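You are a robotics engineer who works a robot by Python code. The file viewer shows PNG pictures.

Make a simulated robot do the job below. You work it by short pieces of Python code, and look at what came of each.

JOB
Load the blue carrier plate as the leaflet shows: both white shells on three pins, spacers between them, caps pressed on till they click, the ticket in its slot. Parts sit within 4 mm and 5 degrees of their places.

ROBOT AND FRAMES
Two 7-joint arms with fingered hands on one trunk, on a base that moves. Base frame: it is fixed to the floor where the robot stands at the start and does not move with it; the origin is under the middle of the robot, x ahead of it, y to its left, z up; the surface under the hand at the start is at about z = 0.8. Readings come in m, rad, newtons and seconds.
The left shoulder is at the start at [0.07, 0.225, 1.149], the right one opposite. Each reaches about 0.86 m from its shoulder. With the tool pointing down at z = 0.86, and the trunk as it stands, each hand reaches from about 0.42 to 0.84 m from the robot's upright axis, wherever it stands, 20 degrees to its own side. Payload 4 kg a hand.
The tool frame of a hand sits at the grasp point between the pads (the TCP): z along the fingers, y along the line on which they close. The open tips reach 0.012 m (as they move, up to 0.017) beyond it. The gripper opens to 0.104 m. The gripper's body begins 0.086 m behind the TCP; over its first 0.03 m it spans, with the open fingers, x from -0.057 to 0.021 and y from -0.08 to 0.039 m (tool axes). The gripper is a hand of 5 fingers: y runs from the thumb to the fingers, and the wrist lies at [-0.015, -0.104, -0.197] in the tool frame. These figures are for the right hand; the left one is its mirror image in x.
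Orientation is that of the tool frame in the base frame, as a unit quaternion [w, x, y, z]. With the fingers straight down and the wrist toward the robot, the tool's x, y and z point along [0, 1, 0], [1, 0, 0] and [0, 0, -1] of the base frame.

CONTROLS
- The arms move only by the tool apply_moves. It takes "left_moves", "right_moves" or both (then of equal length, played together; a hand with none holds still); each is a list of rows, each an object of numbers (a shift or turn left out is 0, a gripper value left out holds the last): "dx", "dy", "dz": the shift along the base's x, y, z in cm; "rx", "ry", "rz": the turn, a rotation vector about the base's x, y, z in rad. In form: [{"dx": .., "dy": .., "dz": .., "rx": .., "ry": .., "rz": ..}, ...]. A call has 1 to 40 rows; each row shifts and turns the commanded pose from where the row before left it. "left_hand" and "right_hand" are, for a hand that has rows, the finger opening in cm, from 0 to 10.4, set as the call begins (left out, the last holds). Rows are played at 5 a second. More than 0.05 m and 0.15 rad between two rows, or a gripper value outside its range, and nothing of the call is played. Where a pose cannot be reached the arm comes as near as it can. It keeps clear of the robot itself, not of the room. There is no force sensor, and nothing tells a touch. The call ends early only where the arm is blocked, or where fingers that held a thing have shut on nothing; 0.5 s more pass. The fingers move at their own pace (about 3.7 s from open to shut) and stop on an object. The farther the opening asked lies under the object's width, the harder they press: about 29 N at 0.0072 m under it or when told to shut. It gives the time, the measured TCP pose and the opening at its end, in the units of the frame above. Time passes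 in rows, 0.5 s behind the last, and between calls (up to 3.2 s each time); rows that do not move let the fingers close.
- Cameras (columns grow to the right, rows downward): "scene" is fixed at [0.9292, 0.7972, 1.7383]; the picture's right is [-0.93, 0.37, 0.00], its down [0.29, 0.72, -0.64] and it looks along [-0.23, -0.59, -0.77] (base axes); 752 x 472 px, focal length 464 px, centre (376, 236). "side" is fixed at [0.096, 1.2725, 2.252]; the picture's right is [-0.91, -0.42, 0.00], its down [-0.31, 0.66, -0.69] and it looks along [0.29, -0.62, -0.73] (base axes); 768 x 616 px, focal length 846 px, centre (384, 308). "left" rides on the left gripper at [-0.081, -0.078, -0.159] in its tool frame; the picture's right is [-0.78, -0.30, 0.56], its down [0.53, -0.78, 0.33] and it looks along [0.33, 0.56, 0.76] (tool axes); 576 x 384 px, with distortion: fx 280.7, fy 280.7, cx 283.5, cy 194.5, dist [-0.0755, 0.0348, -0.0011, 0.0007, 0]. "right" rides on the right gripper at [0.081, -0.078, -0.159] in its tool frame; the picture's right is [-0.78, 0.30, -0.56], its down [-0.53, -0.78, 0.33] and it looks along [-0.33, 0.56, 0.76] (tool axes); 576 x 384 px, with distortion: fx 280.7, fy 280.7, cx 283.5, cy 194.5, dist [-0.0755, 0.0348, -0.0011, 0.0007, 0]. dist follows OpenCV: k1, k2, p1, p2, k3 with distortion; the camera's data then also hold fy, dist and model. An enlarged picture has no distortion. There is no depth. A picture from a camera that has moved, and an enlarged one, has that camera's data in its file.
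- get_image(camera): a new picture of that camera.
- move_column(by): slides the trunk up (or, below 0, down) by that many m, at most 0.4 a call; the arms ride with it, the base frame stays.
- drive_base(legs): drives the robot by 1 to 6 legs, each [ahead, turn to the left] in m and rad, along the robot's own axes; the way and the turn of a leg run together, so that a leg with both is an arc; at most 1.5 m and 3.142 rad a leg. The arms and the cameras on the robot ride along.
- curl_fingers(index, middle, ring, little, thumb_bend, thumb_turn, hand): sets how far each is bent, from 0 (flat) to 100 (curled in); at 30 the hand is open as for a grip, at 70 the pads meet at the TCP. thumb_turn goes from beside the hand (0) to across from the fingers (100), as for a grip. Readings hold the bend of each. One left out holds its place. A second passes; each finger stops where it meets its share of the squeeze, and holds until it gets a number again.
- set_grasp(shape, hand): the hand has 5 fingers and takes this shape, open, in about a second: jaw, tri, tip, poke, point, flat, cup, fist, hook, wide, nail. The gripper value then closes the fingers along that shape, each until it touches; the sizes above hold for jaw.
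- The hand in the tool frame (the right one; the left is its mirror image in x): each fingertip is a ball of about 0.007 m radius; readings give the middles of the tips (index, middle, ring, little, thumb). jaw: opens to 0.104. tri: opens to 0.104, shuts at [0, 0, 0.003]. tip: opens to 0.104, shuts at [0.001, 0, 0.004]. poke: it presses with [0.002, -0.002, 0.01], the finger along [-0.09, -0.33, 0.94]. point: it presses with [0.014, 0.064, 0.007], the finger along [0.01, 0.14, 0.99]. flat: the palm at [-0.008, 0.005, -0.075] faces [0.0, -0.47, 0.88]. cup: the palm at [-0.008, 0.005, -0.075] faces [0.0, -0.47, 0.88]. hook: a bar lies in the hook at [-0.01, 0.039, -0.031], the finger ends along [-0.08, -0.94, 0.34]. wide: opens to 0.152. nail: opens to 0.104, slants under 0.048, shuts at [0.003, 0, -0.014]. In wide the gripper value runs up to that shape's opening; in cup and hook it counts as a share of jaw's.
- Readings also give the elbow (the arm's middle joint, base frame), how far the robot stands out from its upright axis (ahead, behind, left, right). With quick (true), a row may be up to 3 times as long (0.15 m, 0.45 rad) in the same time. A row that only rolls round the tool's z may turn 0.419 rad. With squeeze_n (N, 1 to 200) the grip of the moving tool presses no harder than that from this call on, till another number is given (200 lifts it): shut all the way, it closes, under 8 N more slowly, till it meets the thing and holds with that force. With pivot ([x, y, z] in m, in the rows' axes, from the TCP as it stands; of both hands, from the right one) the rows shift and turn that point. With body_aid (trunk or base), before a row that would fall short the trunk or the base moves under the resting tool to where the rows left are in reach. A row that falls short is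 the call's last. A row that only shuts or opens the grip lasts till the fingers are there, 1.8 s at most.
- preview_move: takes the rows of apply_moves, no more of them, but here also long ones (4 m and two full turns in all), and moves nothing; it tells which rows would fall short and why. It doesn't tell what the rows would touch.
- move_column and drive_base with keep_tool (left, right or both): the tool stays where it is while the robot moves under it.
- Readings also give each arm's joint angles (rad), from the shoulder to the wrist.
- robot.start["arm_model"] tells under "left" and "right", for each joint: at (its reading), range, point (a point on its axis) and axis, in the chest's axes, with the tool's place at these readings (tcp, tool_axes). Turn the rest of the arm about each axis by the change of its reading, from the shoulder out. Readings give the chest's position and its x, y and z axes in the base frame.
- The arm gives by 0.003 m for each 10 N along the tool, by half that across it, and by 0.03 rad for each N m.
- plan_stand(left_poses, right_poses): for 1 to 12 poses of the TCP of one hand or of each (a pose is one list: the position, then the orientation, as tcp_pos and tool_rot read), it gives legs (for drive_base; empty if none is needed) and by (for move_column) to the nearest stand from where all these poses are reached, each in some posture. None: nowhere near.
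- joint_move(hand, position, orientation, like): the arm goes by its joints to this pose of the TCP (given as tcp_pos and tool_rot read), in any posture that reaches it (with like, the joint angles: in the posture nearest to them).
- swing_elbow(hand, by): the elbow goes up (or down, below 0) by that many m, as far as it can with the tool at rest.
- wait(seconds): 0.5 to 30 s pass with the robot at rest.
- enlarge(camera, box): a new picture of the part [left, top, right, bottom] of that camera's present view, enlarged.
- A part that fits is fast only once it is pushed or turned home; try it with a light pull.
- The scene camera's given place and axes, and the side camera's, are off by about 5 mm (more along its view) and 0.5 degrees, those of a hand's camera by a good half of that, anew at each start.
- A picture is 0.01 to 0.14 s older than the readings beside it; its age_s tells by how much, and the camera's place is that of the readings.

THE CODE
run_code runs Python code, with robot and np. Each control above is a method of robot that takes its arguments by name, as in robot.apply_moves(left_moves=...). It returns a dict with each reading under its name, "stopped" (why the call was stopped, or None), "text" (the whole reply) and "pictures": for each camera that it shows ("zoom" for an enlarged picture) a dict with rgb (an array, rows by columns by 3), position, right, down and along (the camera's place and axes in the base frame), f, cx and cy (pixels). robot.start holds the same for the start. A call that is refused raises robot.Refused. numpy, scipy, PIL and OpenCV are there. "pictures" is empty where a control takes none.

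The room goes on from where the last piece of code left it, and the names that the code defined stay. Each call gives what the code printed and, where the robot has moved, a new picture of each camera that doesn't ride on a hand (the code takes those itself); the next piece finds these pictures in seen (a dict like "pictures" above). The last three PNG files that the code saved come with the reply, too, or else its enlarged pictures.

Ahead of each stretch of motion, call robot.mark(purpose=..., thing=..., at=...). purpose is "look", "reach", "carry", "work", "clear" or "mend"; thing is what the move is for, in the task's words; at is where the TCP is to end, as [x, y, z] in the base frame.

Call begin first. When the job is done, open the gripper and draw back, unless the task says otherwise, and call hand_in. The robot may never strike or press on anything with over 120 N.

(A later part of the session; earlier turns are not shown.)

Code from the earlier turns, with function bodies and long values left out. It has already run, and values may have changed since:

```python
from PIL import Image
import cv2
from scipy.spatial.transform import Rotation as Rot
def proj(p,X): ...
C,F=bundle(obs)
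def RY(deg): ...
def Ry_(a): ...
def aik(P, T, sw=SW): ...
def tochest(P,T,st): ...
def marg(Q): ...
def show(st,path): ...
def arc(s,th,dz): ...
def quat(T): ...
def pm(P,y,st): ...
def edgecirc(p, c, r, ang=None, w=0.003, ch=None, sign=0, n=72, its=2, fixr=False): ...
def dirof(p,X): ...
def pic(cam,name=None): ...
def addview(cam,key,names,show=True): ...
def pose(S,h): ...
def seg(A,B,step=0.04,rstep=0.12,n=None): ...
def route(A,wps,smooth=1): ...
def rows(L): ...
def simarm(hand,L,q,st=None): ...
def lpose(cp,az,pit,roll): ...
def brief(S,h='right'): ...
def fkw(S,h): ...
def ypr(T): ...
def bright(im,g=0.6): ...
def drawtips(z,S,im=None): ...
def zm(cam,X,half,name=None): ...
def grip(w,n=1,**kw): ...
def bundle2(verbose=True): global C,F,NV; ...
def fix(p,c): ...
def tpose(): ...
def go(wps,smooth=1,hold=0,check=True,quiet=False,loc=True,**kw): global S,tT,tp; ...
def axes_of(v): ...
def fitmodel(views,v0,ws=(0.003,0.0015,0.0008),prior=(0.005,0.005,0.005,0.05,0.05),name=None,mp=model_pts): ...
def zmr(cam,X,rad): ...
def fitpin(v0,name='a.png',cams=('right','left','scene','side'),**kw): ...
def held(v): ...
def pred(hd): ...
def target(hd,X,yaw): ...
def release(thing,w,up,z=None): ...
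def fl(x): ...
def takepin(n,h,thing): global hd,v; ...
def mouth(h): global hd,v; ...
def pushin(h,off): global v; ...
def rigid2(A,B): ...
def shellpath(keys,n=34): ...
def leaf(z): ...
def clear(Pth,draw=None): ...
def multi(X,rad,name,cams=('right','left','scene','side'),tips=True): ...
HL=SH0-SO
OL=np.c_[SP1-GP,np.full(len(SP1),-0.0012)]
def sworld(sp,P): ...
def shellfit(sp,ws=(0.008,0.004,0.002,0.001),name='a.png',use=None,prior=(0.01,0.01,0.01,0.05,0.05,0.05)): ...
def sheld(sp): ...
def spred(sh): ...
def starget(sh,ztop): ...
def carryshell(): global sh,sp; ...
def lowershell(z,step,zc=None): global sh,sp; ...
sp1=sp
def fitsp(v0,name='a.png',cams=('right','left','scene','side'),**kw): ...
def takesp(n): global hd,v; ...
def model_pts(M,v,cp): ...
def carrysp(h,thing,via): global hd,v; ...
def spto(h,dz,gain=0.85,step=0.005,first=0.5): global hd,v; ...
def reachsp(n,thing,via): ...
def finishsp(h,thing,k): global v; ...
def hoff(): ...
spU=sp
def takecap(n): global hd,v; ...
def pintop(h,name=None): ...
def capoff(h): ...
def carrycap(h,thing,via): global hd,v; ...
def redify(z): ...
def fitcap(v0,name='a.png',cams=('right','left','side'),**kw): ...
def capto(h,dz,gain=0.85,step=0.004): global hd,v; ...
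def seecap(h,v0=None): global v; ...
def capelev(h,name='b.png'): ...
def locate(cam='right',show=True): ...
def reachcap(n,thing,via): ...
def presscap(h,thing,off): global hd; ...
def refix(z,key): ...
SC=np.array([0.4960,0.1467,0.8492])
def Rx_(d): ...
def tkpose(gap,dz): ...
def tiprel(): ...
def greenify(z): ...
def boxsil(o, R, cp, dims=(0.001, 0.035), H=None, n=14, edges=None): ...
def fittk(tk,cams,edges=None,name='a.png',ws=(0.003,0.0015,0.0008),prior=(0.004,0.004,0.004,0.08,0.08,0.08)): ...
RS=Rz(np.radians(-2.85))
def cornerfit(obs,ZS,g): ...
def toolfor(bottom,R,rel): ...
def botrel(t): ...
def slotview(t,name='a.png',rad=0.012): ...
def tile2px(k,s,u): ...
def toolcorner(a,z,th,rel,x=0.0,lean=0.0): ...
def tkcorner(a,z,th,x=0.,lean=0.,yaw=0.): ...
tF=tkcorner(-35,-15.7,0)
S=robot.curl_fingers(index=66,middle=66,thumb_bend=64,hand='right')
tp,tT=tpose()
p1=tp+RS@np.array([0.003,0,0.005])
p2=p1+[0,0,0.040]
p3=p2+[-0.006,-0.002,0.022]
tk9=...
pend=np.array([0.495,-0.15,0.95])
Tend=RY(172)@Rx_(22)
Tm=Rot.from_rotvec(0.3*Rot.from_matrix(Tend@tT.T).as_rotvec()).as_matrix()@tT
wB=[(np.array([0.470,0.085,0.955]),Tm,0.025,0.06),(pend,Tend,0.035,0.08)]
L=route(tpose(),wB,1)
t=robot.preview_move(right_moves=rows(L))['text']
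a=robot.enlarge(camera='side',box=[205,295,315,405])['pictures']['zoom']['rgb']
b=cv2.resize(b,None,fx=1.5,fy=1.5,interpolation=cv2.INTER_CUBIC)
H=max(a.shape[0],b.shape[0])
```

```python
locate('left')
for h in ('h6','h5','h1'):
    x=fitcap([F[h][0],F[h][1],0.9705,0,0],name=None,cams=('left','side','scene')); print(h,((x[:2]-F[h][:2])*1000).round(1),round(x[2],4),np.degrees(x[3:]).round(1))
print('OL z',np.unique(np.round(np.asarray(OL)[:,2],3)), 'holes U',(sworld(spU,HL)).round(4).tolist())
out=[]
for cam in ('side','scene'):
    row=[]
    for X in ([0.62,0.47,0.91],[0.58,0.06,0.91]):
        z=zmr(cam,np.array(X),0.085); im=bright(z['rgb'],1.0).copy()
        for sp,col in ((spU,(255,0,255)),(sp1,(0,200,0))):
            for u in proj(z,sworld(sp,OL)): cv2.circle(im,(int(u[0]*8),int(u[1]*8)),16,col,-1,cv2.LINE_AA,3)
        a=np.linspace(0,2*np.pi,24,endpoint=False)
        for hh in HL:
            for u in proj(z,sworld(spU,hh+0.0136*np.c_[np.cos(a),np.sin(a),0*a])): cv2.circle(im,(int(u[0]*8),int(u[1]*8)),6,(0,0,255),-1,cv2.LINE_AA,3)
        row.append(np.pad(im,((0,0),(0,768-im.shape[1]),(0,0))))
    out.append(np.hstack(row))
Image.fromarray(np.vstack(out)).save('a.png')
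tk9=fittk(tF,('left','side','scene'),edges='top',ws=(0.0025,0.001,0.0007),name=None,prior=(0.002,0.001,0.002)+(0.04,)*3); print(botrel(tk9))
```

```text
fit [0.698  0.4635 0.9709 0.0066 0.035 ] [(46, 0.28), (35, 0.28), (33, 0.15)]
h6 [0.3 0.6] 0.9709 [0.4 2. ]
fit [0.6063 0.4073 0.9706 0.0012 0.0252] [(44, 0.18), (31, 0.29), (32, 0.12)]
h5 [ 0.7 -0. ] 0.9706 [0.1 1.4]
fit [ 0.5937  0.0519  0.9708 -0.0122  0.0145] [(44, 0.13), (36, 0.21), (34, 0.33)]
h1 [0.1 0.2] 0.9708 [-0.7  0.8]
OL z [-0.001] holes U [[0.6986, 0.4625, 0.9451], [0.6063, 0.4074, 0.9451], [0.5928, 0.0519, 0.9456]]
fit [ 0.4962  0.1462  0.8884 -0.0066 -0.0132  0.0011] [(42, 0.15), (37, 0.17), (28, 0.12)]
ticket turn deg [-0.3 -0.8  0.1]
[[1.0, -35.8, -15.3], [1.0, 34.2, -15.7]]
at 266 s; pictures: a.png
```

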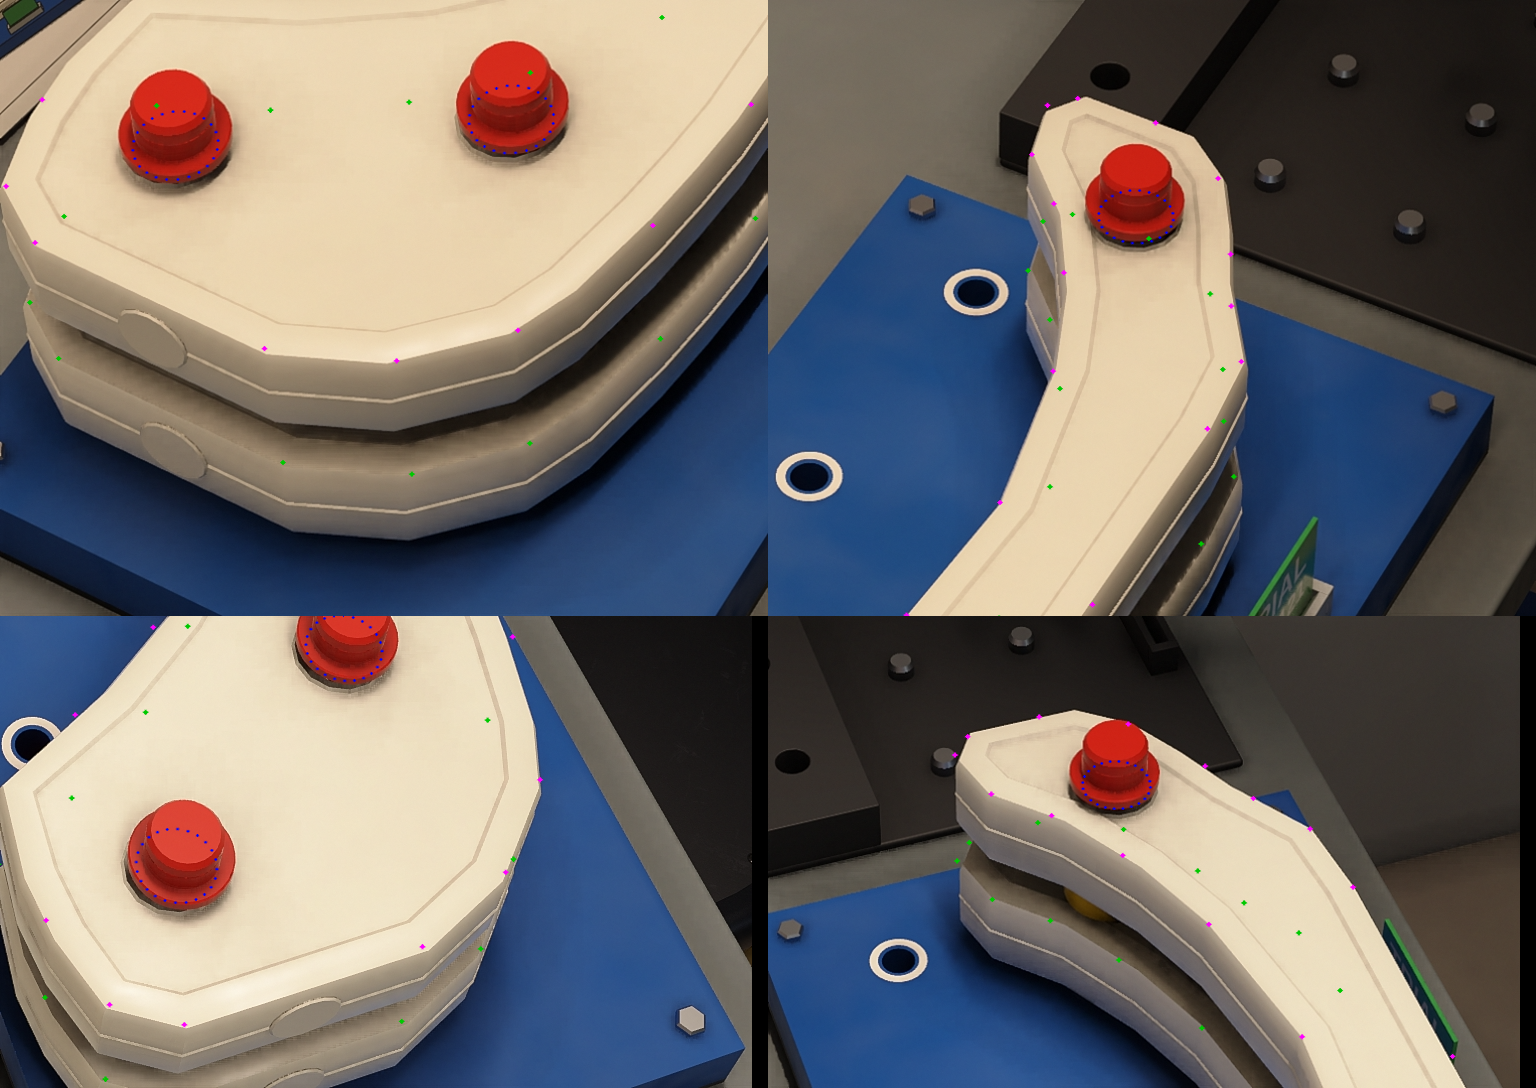

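Request:
hand_in()

```text
Handed in.
```

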